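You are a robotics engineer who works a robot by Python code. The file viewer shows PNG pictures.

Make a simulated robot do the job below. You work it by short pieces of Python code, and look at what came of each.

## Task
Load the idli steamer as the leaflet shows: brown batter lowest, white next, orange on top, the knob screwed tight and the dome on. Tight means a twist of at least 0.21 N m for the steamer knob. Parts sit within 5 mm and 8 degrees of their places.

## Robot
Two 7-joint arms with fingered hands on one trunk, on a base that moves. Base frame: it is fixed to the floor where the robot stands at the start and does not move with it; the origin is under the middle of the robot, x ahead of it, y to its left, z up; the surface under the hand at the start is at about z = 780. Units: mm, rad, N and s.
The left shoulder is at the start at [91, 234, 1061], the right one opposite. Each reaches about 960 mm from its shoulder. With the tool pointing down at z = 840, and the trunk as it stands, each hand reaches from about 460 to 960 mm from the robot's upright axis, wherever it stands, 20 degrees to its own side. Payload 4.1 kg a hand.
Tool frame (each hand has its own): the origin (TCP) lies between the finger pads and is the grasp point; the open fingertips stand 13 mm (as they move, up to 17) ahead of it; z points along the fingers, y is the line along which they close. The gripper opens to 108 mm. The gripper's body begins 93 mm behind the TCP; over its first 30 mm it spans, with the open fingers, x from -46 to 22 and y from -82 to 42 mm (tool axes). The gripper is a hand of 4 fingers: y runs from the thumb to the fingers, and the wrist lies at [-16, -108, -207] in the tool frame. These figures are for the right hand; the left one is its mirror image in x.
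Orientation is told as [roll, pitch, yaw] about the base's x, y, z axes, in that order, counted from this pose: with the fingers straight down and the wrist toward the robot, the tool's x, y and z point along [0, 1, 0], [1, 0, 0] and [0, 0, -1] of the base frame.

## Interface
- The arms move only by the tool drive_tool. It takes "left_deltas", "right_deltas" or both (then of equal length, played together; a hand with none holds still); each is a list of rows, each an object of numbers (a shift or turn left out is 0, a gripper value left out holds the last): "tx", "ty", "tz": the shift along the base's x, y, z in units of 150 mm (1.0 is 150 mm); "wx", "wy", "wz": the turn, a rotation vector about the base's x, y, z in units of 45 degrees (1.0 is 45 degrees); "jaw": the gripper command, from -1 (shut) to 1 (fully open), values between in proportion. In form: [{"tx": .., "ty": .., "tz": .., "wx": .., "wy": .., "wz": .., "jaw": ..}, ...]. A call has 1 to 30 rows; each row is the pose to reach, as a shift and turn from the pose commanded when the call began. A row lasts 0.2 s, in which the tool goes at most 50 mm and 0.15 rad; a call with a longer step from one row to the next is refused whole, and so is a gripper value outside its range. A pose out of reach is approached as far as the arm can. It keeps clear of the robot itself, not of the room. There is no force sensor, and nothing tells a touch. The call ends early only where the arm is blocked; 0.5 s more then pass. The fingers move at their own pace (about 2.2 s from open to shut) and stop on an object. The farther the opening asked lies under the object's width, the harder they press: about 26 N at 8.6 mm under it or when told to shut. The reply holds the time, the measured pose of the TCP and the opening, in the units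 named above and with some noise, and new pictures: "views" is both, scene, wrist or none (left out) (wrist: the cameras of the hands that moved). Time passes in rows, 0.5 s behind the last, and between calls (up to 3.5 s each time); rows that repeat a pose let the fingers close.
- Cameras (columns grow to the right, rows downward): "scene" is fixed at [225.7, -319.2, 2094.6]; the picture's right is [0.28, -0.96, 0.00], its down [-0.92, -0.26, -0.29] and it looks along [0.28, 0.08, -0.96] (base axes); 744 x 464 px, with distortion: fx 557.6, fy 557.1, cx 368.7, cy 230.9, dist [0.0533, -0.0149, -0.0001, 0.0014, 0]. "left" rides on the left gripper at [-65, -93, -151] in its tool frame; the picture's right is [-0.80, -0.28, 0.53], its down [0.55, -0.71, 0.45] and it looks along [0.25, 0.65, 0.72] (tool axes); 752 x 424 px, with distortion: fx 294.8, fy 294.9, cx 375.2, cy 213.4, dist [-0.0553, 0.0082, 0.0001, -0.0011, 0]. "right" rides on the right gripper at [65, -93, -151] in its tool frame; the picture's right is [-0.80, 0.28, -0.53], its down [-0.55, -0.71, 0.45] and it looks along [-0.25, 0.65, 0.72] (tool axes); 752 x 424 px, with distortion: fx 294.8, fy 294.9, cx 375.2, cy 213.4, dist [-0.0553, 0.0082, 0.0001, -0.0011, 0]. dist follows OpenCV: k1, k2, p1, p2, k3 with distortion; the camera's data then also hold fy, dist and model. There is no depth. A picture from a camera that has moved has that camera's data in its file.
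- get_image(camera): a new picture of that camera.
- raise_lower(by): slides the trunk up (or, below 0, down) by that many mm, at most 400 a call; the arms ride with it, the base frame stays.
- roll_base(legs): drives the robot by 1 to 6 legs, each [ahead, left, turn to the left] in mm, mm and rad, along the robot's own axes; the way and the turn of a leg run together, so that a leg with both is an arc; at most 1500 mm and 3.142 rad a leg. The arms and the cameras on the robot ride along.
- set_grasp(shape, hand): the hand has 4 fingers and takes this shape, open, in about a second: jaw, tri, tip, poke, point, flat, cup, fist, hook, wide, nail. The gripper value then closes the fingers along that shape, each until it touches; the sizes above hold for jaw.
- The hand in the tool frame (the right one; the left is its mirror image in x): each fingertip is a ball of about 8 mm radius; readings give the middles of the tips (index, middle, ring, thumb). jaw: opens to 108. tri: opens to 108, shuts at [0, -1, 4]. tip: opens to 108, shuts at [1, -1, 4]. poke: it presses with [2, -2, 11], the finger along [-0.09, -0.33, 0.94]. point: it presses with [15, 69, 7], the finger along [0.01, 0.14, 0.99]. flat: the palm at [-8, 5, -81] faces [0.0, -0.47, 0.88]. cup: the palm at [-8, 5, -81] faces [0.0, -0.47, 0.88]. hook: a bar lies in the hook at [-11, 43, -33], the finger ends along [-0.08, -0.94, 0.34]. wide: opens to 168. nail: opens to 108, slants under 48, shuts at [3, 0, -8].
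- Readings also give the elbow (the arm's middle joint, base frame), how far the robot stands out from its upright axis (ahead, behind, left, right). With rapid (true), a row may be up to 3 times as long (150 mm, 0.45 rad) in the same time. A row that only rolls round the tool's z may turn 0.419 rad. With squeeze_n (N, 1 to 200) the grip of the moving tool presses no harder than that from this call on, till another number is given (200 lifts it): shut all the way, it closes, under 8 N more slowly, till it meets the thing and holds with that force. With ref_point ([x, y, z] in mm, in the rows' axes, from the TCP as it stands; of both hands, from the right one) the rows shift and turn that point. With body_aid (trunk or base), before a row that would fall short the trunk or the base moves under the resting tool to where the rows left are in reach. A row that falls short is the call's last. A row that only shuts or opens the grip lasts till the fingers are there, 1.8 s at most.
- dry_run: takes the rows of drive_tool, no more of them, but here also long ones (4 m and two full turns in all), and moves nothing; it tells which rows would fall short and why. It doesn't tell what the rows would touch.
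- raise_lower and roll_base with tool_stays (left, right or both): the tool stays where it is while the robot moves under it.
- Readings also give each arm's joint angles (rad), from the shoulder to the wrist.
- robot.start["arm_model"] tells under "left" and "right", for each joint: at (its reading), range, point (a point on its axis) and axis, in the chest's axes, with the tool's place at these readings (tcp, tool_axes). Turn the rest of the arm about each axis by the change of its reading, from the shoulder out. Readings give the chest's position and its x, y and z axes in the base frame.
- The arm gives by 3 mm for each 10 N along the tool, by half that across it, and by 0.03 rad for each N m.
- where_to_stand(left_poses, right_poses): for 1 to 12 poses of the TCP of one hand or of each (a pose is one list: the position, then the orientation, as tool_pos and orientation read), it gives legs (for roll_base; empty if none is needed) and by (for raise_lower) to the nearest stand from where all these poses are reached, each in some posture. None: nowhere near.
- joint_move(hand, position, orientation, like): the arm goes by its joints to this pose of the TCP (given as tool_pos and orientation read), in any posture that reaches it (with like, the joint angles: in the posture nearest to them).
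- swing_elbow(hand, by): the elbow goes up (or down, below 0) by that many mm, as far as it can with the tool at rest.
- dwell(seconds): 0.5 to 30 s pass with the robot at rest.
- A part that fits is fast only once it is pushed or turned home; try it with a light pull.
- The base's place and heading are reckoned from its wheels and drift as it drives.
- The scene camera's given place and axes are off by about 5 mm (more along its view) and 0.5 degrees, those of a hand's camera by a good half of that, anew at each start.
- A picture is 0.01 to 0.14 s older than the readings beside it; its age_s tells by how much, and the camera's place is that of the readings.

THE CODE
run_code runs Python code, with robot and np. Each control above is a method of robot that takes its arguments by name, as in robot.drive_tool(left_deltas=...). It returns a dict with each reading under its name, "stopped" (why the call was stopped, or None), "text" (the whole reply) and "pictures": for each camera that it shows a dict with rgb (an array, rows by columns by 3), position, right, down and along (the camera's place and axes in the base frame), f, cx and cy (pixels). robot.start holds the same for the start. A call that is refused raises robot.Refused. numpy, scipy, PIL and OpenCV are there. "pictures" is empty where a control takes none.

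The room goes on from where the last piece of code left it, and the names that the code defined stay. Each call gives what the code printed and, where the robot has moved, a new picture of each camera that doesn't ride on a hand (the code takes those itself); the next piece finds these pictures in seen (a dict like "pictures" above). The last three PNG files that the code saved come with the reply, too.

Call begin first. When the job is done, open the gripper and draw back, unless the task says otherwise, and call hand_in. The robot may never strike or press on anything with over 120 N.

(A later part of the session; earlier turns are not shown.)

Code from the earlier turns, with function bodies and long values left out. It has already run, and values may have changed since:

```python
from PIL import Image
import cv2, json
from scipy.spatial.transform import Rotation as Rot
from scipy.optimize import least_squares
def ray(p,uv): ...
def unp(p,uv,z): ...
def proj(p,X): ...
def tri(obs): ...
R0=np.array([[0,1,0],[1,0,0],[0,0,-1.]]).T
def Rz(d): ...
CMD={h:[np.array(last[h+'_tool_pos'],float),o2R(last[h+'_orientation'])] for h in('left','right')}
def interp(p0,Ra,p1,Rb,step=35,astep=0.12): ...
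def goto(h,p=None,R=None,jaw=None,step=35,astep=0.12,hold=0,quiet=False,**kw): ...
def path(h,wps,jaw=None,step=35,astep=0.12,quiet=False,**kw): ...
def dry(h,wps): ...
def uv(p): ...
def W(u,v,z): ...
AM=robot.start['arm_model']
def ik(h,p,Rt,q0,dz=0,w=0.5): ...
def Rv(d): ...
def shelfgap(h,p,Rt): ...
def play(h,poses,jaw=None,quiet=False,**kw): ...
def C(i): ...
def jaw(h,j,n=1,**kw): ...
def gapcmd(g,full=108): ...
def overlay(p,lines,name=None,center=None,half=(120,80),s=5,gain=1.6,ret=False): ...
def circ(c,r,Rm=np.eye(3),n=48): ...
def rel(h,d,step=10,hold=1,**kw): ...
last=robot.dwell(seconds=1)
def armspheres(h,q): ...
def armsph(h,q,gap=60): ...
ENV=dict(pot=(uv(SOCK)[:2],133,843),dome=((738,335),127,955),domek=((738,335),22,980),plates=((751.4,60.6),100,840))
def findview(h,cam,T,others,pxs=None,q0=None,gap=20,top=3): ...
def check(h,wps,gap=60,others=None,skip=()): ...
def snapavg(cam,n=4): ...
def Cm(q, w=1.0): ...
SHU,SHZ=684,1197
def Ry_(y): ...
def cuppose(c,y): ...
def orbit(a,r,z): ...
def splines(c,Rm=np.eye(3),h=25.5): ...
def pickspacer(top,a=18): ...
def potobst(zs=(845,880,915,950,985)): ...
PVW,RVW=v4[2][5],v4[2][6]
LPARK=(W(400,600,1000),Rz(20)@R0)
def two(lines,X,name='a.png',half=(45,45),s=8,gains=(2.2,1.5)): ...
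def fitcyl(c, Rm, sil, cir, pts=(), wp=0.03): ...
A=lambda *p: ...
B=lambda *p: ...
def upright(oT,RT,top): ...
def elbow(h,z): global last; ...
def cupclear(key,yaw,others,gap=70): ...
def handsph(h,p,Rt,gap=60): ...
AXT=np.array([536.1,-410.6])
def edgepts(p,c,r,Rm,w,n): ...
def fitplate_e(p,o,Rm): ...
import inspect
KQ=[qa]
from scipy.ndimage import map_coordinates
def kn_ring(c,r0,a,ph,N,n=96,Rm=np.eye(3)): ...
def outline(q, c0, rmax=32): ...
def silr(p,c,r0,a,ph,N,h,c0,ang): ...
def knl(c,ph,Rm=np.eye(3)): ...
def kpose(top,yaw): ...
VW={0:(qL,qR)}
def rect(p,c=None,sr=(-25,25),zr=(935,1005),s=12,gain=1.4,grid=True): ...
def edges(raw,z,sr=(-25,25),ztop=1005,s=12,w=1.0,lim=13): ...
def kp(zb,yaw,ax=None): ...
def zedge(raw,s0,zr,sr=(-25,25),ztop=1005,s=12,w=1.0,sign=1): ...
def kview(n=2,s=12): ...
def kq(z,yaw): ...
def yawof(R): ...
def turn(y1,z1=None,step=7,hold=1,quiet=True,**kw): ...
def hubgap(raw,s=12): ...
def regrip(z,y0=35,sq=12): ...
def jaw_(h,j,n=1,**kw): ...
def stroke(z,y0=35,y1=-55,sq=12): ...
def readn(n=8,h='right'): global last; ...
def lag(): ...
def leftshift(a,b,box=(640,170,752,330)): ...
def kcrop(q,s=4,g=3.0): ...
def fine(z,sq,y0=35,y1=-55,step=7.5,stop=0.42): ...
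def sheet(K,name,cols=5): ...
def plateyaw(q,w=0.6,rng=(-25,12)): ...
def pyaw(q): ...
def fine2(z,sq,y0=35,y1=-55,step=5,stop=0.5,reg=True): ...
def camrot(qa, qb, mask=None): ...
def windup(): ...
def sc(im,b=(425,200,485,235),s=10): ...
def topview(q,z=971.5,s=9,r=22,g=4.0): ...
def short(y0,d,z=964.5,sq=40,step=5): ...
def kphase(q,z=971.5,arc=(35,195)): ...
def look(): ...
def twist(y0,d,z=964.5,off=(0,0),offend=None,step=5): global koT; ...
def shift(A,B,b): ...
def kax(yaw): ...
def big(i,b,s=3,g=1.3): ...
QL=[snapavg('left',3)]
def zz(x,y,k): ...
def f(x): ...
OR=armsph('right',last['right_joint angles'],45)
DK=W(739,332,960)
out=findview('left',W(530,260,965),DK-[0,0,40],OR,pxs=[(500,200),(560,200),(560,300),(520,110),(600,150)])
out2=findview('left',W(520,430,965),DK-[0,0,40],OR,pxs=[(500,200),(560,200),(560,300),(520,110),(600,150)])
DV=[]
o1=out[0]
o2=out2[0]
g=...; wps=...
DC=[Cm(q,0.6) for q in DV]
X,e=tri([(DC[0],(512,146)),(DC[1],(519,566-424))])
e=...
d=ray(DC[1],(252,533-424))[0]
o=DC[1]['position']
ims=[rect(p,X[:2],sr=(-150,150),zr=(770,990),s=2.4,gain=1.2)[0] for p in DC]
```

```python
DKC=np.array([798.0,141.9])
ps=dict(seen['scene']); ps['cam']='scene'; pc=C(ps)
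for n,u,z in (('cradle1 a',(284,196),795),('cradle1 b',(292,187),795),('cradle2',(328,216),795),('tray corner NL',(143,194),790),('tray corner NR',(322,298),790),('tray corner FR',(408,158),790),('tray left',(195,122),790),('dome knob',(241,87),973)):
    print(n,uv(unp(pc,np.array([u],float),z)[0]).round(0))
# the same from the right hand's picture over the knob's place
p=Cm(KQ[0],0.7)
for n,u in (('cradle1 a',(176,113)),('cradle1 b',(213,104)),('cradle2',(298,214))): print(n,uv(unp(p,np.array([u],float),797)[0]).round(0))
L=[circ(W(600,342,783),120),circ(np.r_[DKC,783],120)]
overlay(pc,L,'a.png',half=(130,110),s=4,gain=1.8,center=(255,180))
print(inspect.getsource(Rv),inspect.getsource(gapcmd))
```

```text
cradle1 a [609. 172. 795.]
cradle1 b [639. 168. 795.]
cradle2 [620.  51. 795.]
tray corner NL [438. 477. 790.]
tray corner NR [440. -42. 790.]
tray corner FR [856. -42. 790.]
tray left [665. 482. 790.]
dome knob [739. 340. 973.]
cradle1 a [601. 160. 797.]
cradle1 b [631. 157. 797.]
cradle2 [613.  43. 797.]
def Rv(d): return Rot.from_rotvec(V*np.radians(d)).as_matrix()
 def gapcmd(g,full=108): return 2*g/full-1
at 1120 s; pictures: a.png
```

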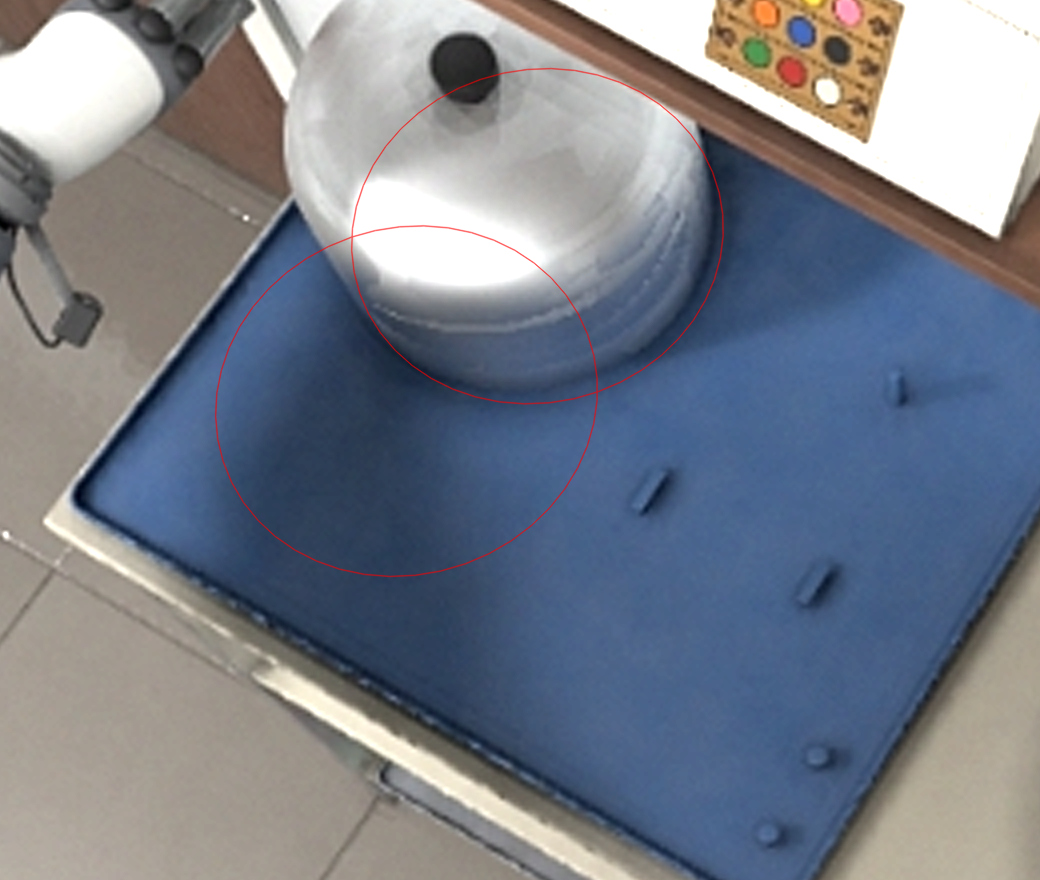

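```python
def shelf2(h,wps,gap=60):
    p0,Ra=CMD[h]; q=np.array(last[h+'_joint angles']); sg=1e9; s2=1e9; lo,hi=np.array(AM[h]['range']).T; m=9
    for p,Rt in wps:
        for a,b in interp(p0,Ra,np.array(p,float),Rt,15,0.1):
            q,e=ik(h,a,b,q); d=armspheres(h,q); s2=min(s2,shelfgap(h,a,b)); m=min(m,(q-lo).min(),(hi-q).min())
            for k in ('foreend','wrist'): sg=min(sg,np.hypot(max(0,SHU-d[k][0]),max(0,SHZ-d[k][2]))-56)
        p0,Ra=np.array(p,float),Rt
    t=dry(h,wps).split('\n')[0][:300]; print('shelf %.0f %.0f margin %.2f'%(sg,s2,m),q.round(2),{k:v.round() for k,v in d.items()},t); return min(sg,s2)>12 and 'every row' in t
def dkl(c,ztop=973): return [circ(np.r_[c,ztop-1],18.2),circ(np.r_[c,ztop-13.5],18.2),circ(np.r_[c,ztop-26],11.8)]
RLg=Rv(-12)@Rz(-14.3)@R0; print(RLg[:,2]@(W(1,0,0)-W(0,0,0)))
pg=np.r_[DKC,963]-RLg@np.array([0.4,0.5,4])
wps=[(W(620,420,1040),Rv(-35)@Rz(-20)@R0),(W(660,336,1005),RLg),(pg+[0,0,30],RLg)]
ok=shelf2('left',wps+[(pg,RLg),(pg+[0,0,10],RLg),(pg+[0,0,10]+W(-133,-19,0)-W(0,0,0),RLg)])
g=check('left',wps[:2],62)
if ok and min(g)>10:
    path('left',wps+[wps[-1]]*3,jaw=gapcmd(60),step=25,astep=0.1)
    q=snapavg('left',3); overlay(Cm(q,0.6),dkl(DKC),'a.png',half=(70,70),s=6,gain=1.6); Image.fromarray(q['rgb']).save('b.png')
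    print(last['left_joint angles'],last['left_fingertips'],armspheres('left',np.array(last['left_joint angles'])))
```

```text
0.20791169081775926
shelf 42 18 margin 0.34 [ 1.74  0.98 -2.11  1.93  0.41 -0.66  1.88] {'elbow': array([ 232.,  526., 1325.]), 'fore': array([ 308.,  482., 1258.]), 'foreend': array([ 414.,  351., 1110.]), 'wrist': array([ 455.,  331., 1157.])} every row is in reach
env gap 24 domek, other arm 414 | every row is in reach
left t=1125 pos [796.3 141.  996. ] err [-0.321 -0.839 -0.809] rot err deg [0.129 0.052 0.057] gap 59.6 stopped None
[1.759, 0.754, -2.114, 1.438, 0.815, -0.403, 1.566] [[-9.0, 36.8, 4.1], [8.5, 37.5, 4.1], [27.6, -6.8, -60.2], [3.9, -37.8, 3.4]] {'elbow': array([ 290.289,  459.351, 1316.686]), 'fore': array([ 385.224,  437.919, 1264.819]), 'foreend': array([ 541.434,  349.938, 1129.782]), 'wrist': array([ 584.12 ,  350.135, 1179.032])}
at 1125 s; pictures: scene, a.png, b.png
```

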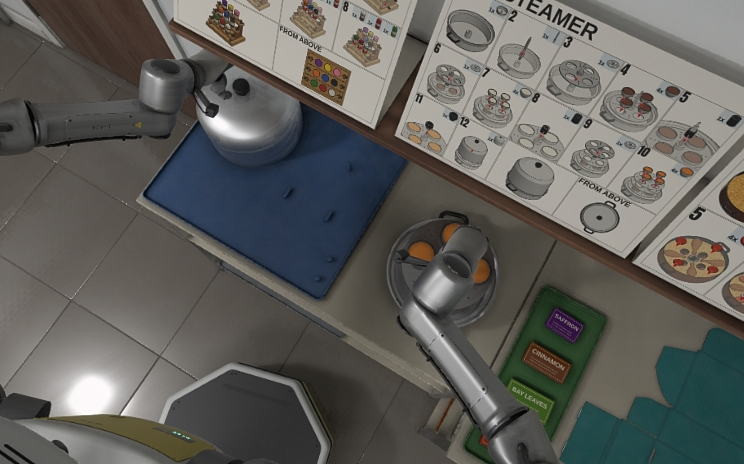

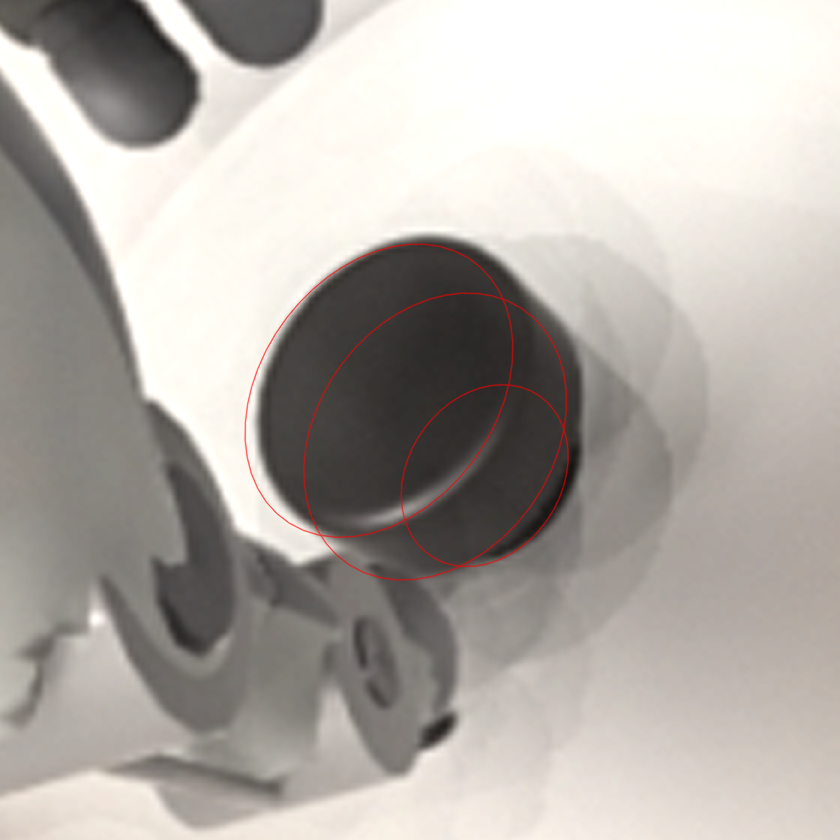

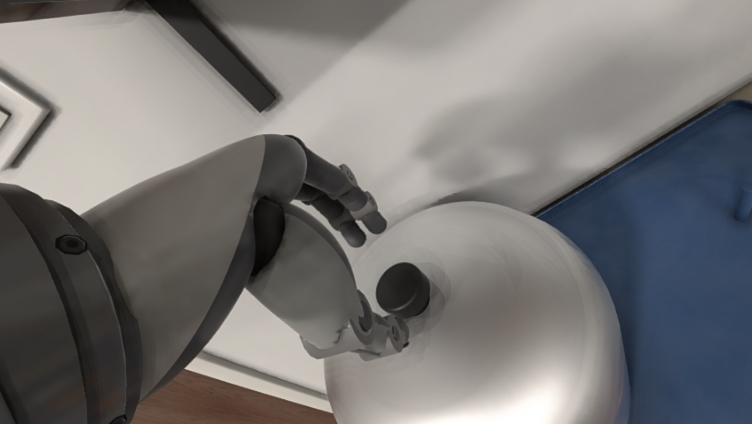

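```python
p=Cm(q,0.6); u0=proj(p,np.r_[DKC,972]); Xn=unp(p,np.array([u0+[2.1,-1.3]]),972)[0]; print(Xn)
DKC2=Xn[:2]*0.75+DKC*0.25
pg=np.r_[DKC2,964.5]-RLg@np.array([0.4,0.5,4])
goto('left',pg+[0,0,22],RLg,jaw=gapcmd(50),step=5,hold=2,quiet=True)
goto('left',pg,RLg,step=5,hold=2)
q1=snapavg('left',2)
jaw('left',-1,3,squeeze_n=22)
q2=snapavg('left',2)
Image.fromarray(np.hstack([overlay(Cm(k,0.6),dkl(DKC2),half=(55,55),s=6,gain=1.6) for k in (q1,q2)])).save('a.png')
```

```text
[797.596 140.163 972.   ]
left t=1127 pos [796.1 140.1 968.2] err [-0.218 -0.435 -0.109] rot err deg [ 0.129  0.052 -0.057] gap 49.8 stopped None
left jaw -1 gap 28.5 [[-10.1, 22.3, 4.7], [9.9, 22.8, 4.1], [26.7, -6.2, -68.6], [0.6, -21.2, 3.5]]
at 1130 s; pictures: scene, a.png
```

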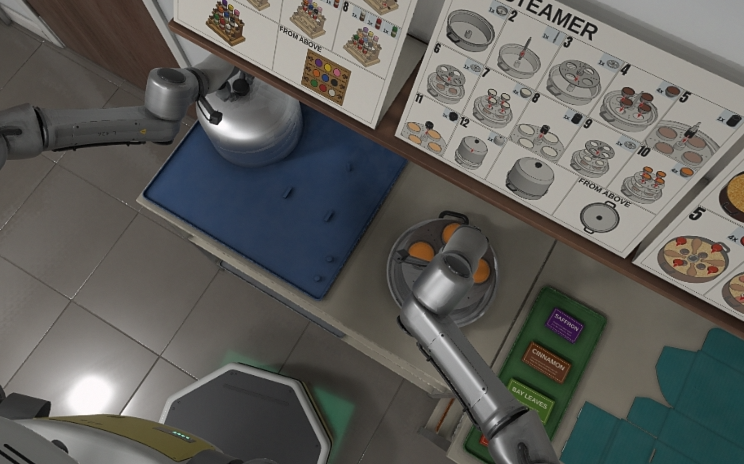

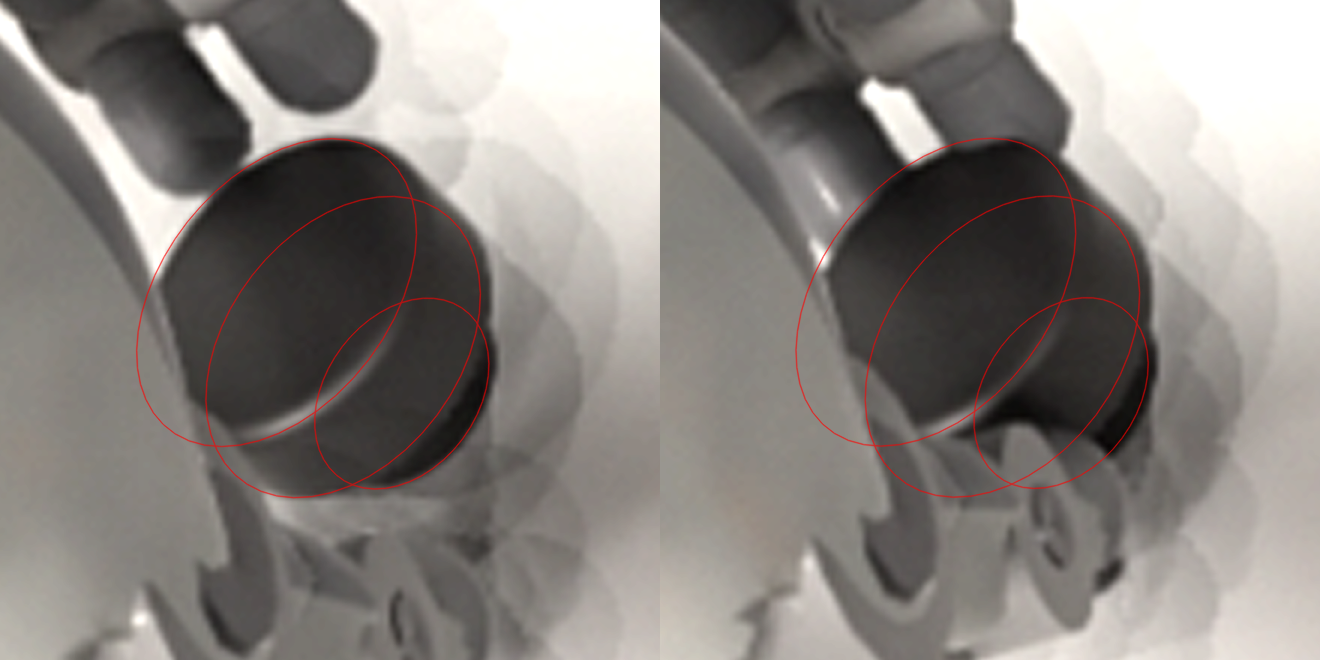

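```python
rel('left',[0,0,12],step=3,hold=3)
q3=snapavg('left',2)
Image.fromarray(np.hstack([overlay(Cm(q2,0.6),dkl(DKC2),half=(55,55),s=6,gain=1.6),overlay(Cm(q3,0.6),dkl(DKC2,985),half=(55,55),s=6,gain=1.6)])).save('a.png')
Image.fromarray(np.vstack([q2['rgb'],q3['rgb']])).save('b.png'); print(last['left_finger_gap'])
```

```text
left t=1131 pos [796.2 139.6 980.1] err [-0.118 -0.935 -0.209] rot err deg [0.129 0.052 0.057] gap 26.6 stopped None
26.6
at 1131 s; pictures: scene, a.png, b.png
```

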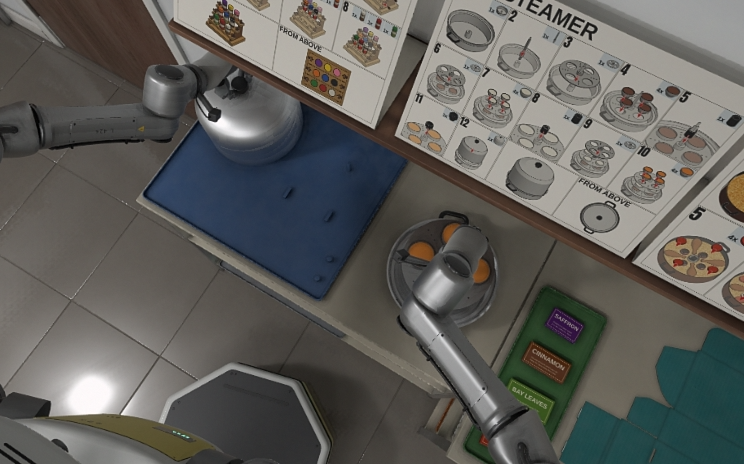

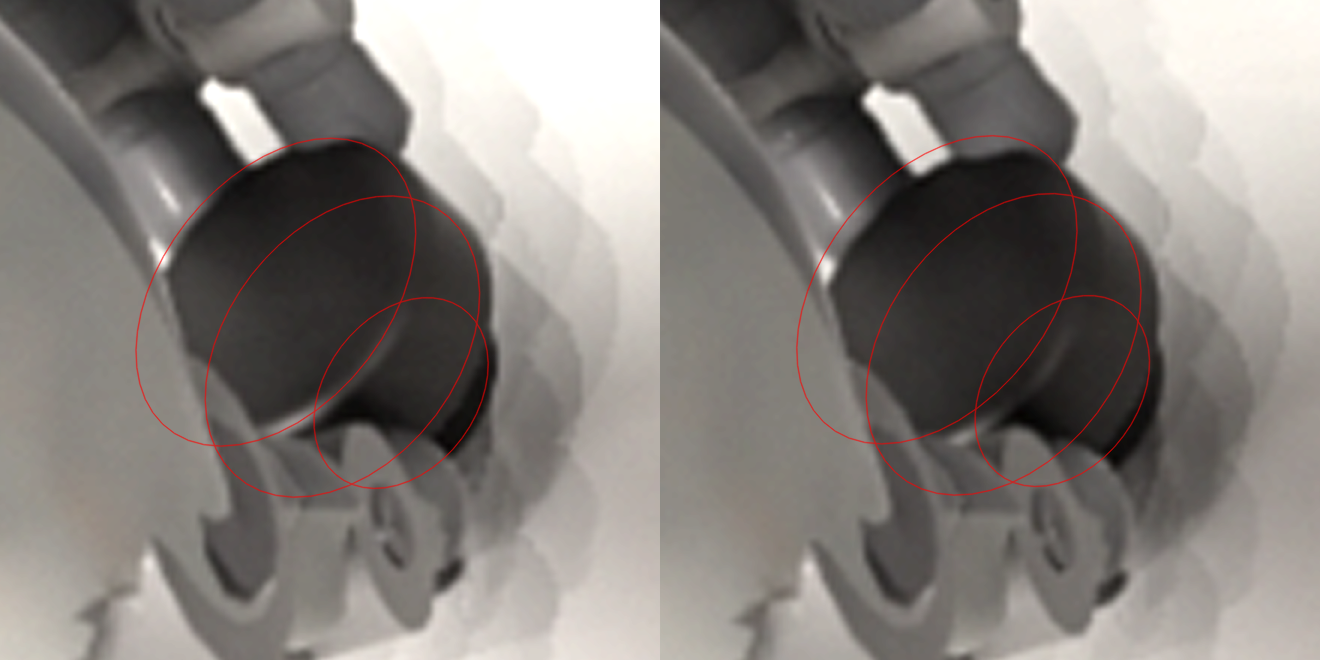

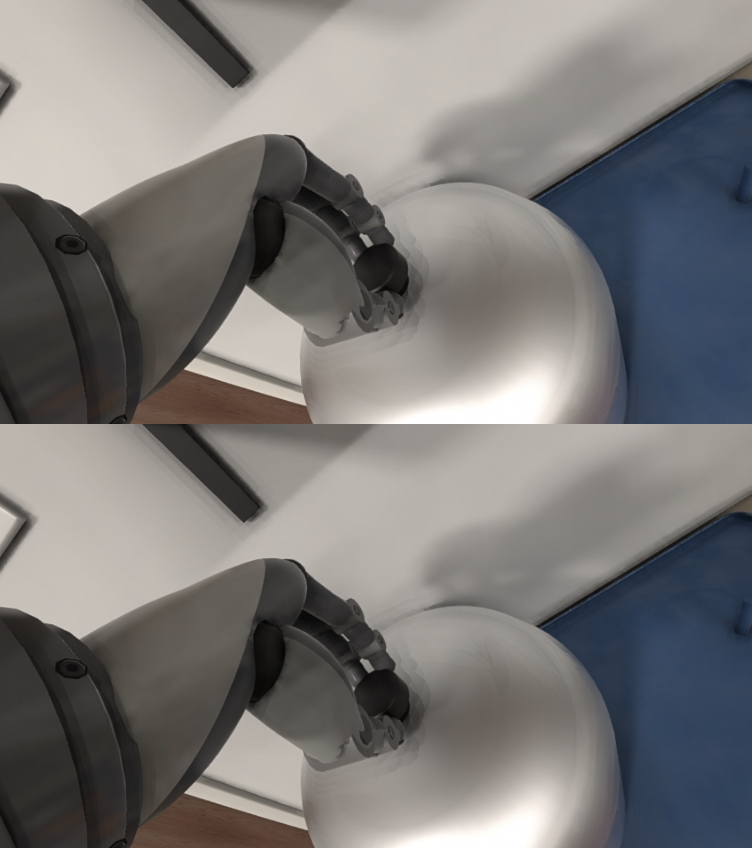

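```python
p0=CMD['left'][0].copy(); d=W(-131,-20,0)-W(0,0,0)
ts=(1-np.cos(np.linspace(0,np.pi,13)[1:]))/2
ps=[(p0+d*t+[0,0,-3*min(1,3*t)],RLg) for t in ts]+[(p0+d+[0,0,-3-k],RLg) for k in (2,4,6,7.5,7.5)]
play('left',ps)
q4=snapavg('left',2); DKC3=DKC2+d[:2]; print(last['left_finger_gap'])
jaw('left',gapcmd(52),2)
q5=snapavg('left',2)
Image.fromarray(np.hstack([overlay(Cm(k,0.6),dkl(DKC3),half=(55,55),s=6,gain=1.6) for k in (q4,q5)])).save('a.png')
rel('left',[0,0,35],step=8,hold=1)
q6=snapavg('left',2); Image.fromarray(q6['rgb']).save('b.png')
```

```text
left t=1135 pos [665.1 152.8 970.4] err [ 0.663 -0.712  0.591] rot err deg [ 0.24   0.26  -0.103] gap 26.1 stopped None
26.1
left jaw -0.04 gap 53.4 [[-10.6, 34.4, 5.0], [8.4, 33.6, 4.3], [26.8, -6.8, -60.0], [3.9, -35.6, 2.5]]
left t=1138 pos [ 663.1  153.3 1005.2] err [-1.337 -0.212  0.391] rot err deg [ 0.049  0.191 -0.139] gap 52.8 stopped None
at 1138 s; pictures: scene, a.png, b.png
```

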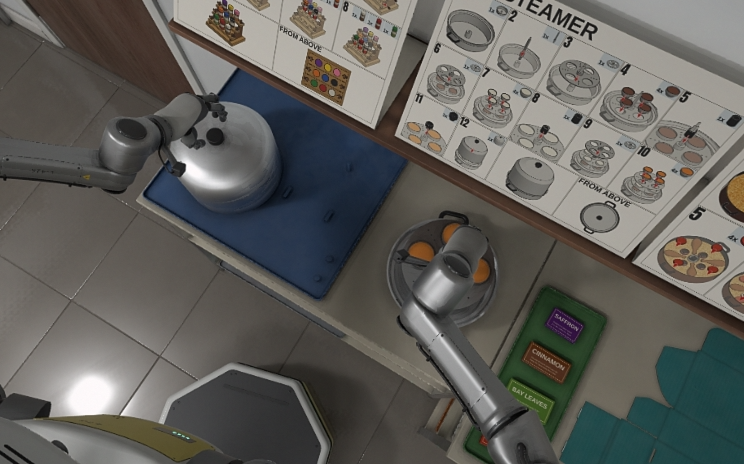

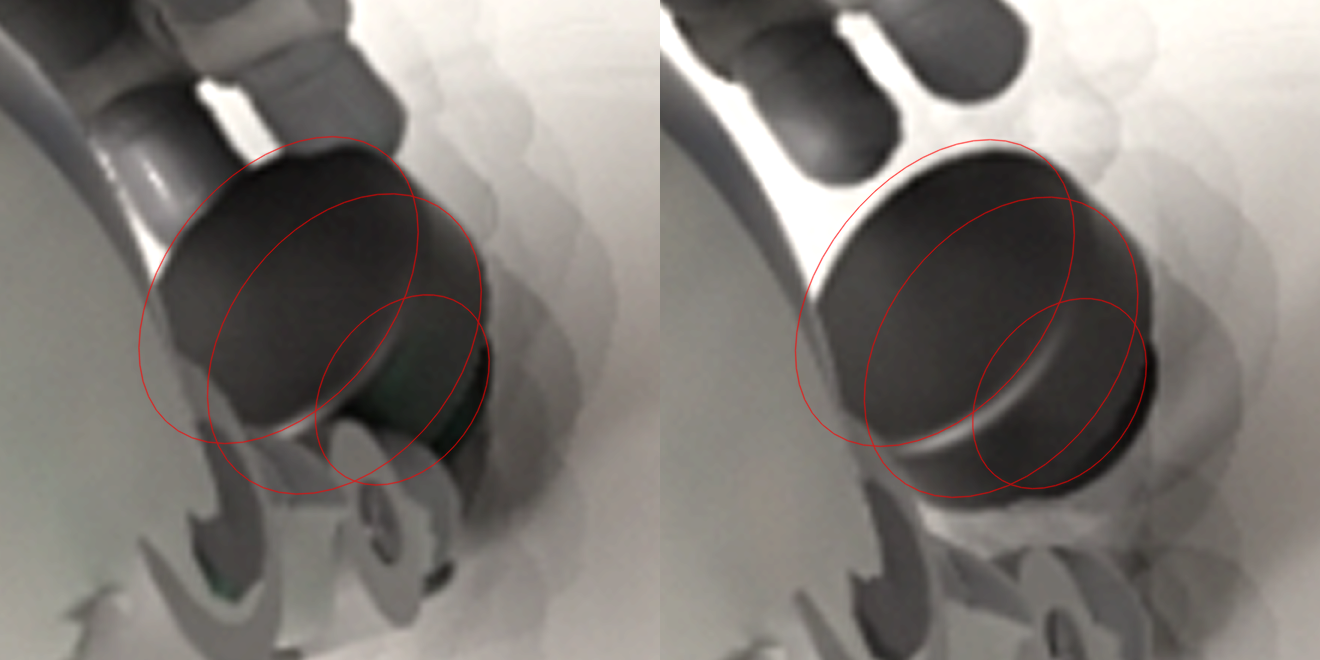

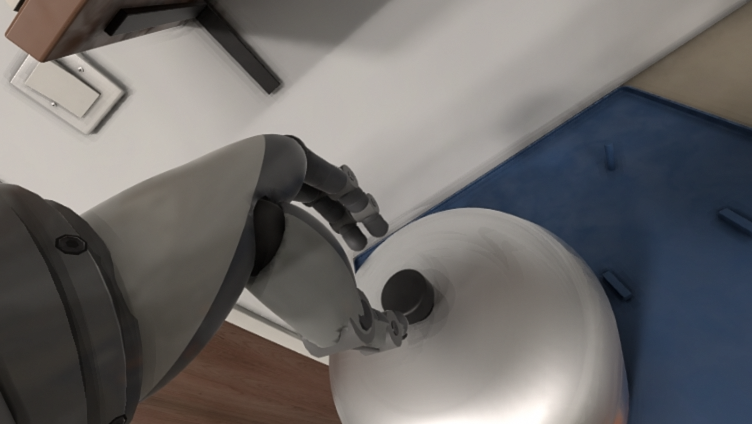

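```python
p=Cm(q6,0.6); 
ENV['dome']=(tuple(uv(np.r_[DKC3,0])[:2]),123,948); ENV['domek']=(tuple(uv(np.r_[DKC3,0])[:2]),20,975); DOME=(*uv(np.r_[DKC3,0])[:2],122); print(DOME)
wps=[(CMD['left'][0]+[0,0,30],RLg),(W(470,520,1030),Rz(-15)@Rv(-10)@R0),LPARK]
g=check('left',wps,50)
if min(g)>5: path('left',wps,step=30,jaw=gapcmd(15))
L=[circ(np.r_[AXT,841],r,n=120) for r in (122,126,130)]+[circ(np.r_[AXT,833],r,n=120) for r in (114,)]
for i,name in ((11,'a.png'),(125,'b.png')):
    p=C(i); c=proj(p,np.r_[AXT,830]); print(i,p['position'],c)
    if i==11: overlay(p,L,name,half=(175,175),s=3.5,gain=1.8,center=c+[-25,0])
    else: overlay(p,L,name,half=(170,140),s=4,gain=1.1,center=(590,270))
```

```text
(np.float64(607.2536037944284), np.float64(313.2709507566009), 122)
env gap 42 domek, other arm 394 | every row is in reach
left t=1142 pos [535.  483.7 999.9] err [-0.806  1.09  -0.1  ] rot err deg [ 0.147 -0.068  0.111] gap 15.5 stopped None
11 [ 486.895 -329.293 1033.249] [251.933 251.303]
125 [ 402.925 -180.423  923.136] [564.863 187.219]
at 1142 s; pictures: scene, a.png, b.png
```

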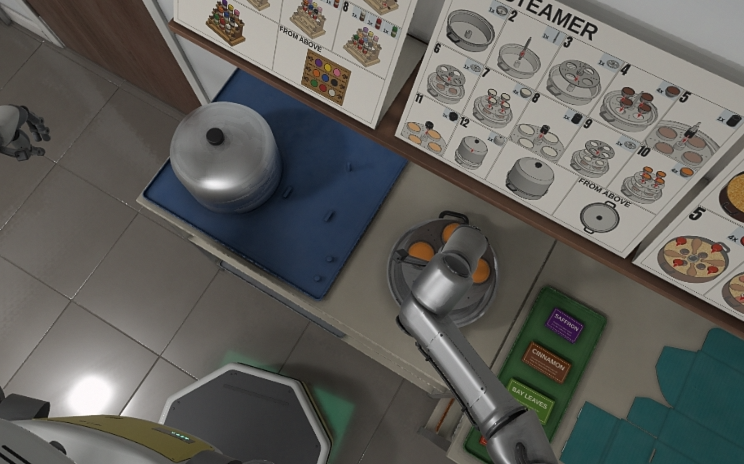

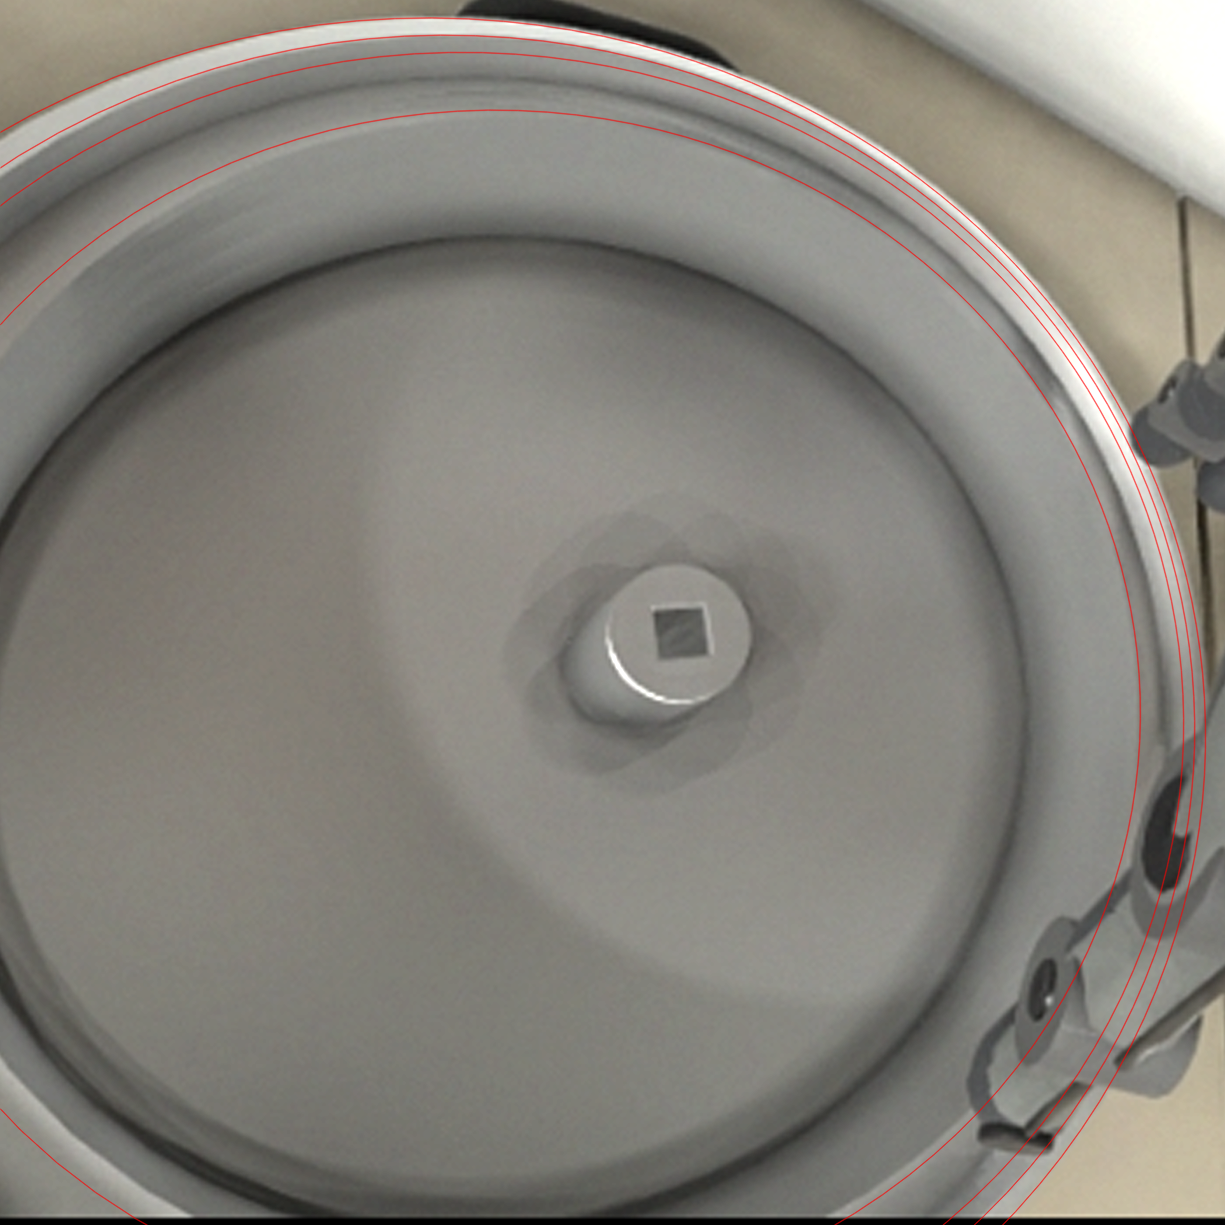

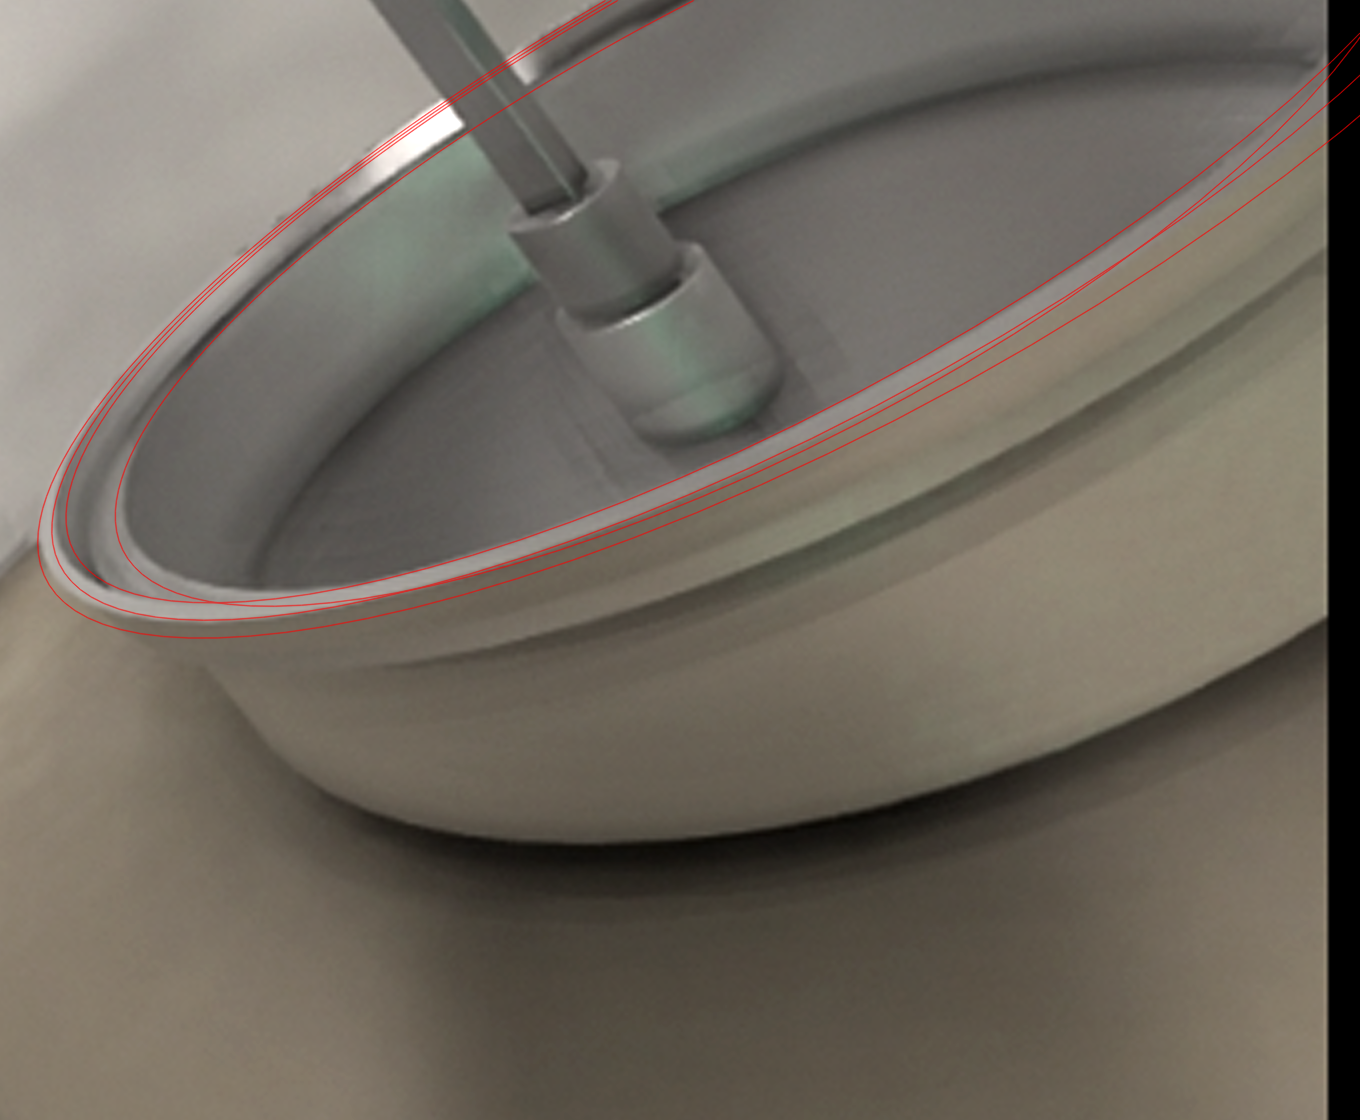

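```python
print(yawof(VW[45][1]['cmd'][1]))
ims=[rect(Cm(VW[y][0],1),sr=(-90,90),zr=(960,1130),s=4,gain=1.3)[0] for y in (0,45)]
for im in ims:
    for a in (-60,-50,-40): cv2.line(im,(int((a+90)*4),0),(int((a+90)*4),im.shape[0]),(255,0,255),1)
Image.fromarray(np.hstack(ims)).save('a.png')
# shelf's front lower edge in two left views
L=[np.array([W(SHU,v,SHZ) for v in np.linspace(-600,450,60)]),np.array([W(SHU,v,SHZ+22) for v in np.linspace(-600,450,60)])]
def vis(p,l): return l[((l-p['position'])@p['along'])>0.45*np.linalg.norm(l-p['position'],axis=1)]
ims=[]
for qq in (QL[1],q6):
    p=Cm(qq,1); ims.append(overlay(p,[vis(p,l) for l in L],half=(376,110),s=1.8,gain=1.3,center=(376,110)))
Image.fromarray(np.vstack(ims)).save('b.png')
dT=np.array([0.3,0.3,4.0])
def dp(c,z,yaw): Rt=Ry_(yaw); return np.r_[np.array(c)[:2]-(Rt@dT)[:2],z],Rt
wpsA=[(orbit(90,120,1030),Ry_(0)),dp(W(560,120,0),1030,25),dp(DKC3,1015,30),dp(DKC3,964.5,30)]
shelf2('right',wpsA)
wpsB=[dp(DKC3,1000,30),dp(W(575,260,0),1030,25),dp(W(570,100,0),1172,5),dp(W(590,-100,0),1172,-10),dp(W(600,-266,0),1172,-14),dp(W(610,-266,0),1130,-14),dp(W(612,-266,0),1085,-14),dp(AXT,1060,-14),dp(AXT,1014,-14)]
shelf2('right',wpsA+wpsB)
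```

```text
45.00000000000001
shelf 87 61 margin 0.19 [ 1.55  0.39 -1.52  1.46  1.03 -0.94  1.09] {'elbow': array([ 466., -106., 1216.]), 'fore': array([ 494.,   -3., 1192.]), 'foreend': array([ 487.,  215., 1137.]), 'wrist': array([ 541.,  226., 1171.])} every row is in reach
shelf 87 0 margin 0.19 [ 1.31  1.68 -1.54  2.22  0.92 -0.96  1.37] {'elbow': array([ 280., -522., 1300.]), 'fore': array([ 357., -452., 1263.]), 'foreend': array([ 461., -270., 1182.]), 'wrist': array([ 512., -283., 1221.])} every row is in reach
at 1142 s; pictures: scene, a.png, b.png
```

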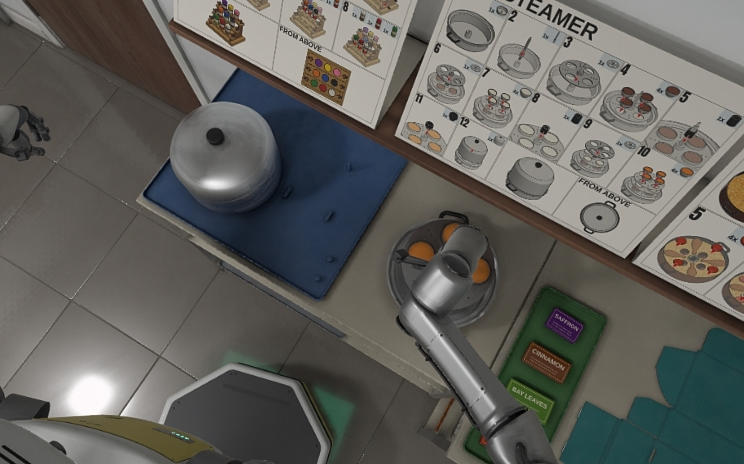

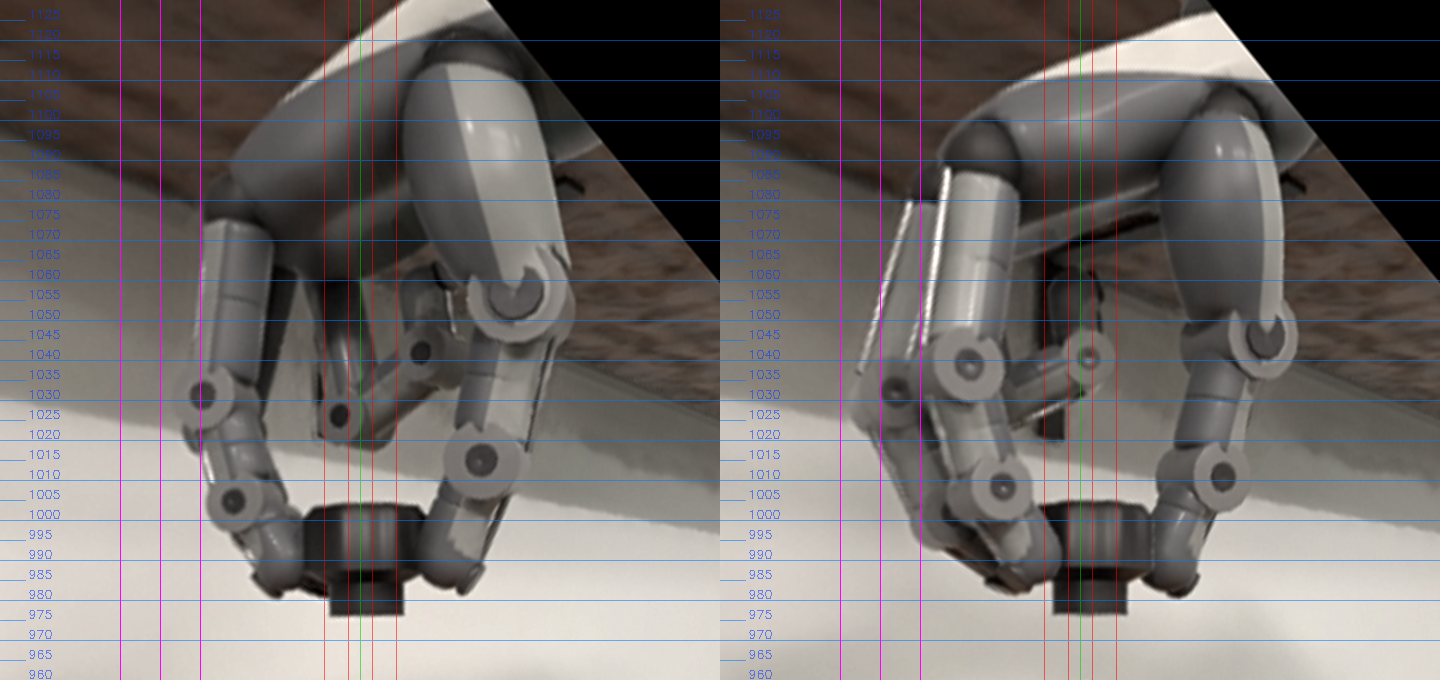

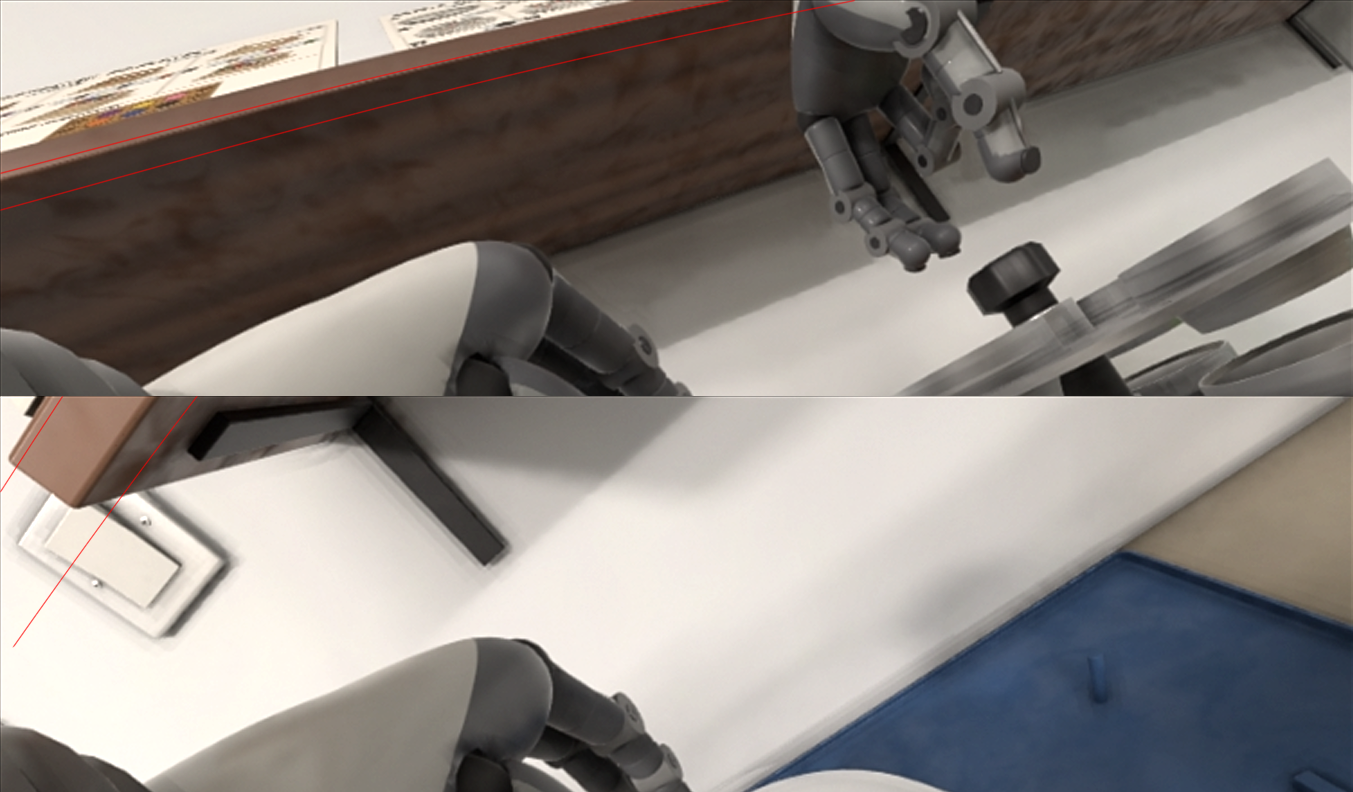

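```python
def edgepts(qq,uz,vs,w=9):
    p=Cm(qq,0.7); G=qq['rgb'].astype('f4'); G=G[...,0]; out=[]
    for v in vs:
        X=W(uz[0],v,uz[1]); 
        if (X-p['position'])@p['along']<0.55*np.linalg.norm(X-p['position']): continue
        a=proj(p,X); n=proj(p,X+[0,0,3])-a; t=proj(p,W(uz[0],v+3,uz[1]))-a; t/=np.linalg.norm(t); n=n-t*(n@t); n/=np.linalg.norm(n)
        s=np.arange(-w,w,0.25); P=a+np.outer(s,n)
        if P[:,0].min()<1 or P[:,1].min()<1 or P[:,0].max()>750 or P[:,1].max()>422: continue
        g=np.gradient(np.mean([map_coordinates(G,[P[:,1]+k*t[1],P[:,0]+k*t[0]],order=1) for k in (-2,0,2)],0)); i=np.argmax(g)
        if g[i]>1.0: out.append((p,P[i],v))
    return out
uz=(672,1199.6); OBS=[]
for qq,vs in ((QL[0],np.arange(-200,100,12)),(QL[1],np.arange(-200,100,12)),(DV[0],np.arange(200,380,8)),(DV[1],np.arange(250,380,8)),(q6,np.arange(330,385,3))):
    o_=edgepts(qq,uz,vs,6); OBS+=o_; print(len(o_),uv(Cm(qq,1)['position']).round())
Vv=W(0,1,0)-W(0,0,0)
def f(x):
    r=[]
    for p,u,v in OBS:
        d=ray(p,u)[0]; dirn=Vv+x[2]/1000*(W(1,0,0)-W(0,0,0)); n=np.cross(d,dirn); n/=np.linalg.norm(n); r.append((W(x[0],0,x[1])-p['position'])@n)
    return np.r_[r,x[2]*0.05]
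s=least_squares(f,[*uz,0],loss='cauchy',f_scale=0.7); print(s.x,np.percentile(np.abs(s.fun),[50,80]), 'u at pot',s.x[0]+s.x[2]*-0.266)
print(uv(unp(pc,np.array([[560,243.]]),1220)[0]),uv(unp(pc,np.array([[400,150.]]),1220)[0]))
L=[np.array([W(s.x[0]+s.x[2]*v/1000,v,s.x[1]+dz) for v in np.linspace(-600,380,80)]) for dz in (0,20)]
ims=[]
for qq in (QL[1],DV[1],q6):
    p=Cm(qq,0.7); ims.append(overlay(p,[vis(p,l) for l in L],half=(376,80),s=1.8,gain=1.3,center=(376,80)))
Image.fromarray(np.vstack(ims)).save('b.png')
overlay(pc,L,'a.png',half=(200,120),s=3,gain=1.8,center=(480,200))
```

```text
25 [455. -71. 972.]
25 [455. -71. 934.]
14 [528. 260. 962.]
13 [518. 431. 962.]
16 [ 480.  246. 1133.]
[ 673.691 1202.248   13.335] [0.309 0.781] u at pot 670.1439402467814
[ 664.758 -396.786 1220.   ] [ 678.157  -92.658 1220.   ]
at 1142 s; pictures: b.png, a.png
```

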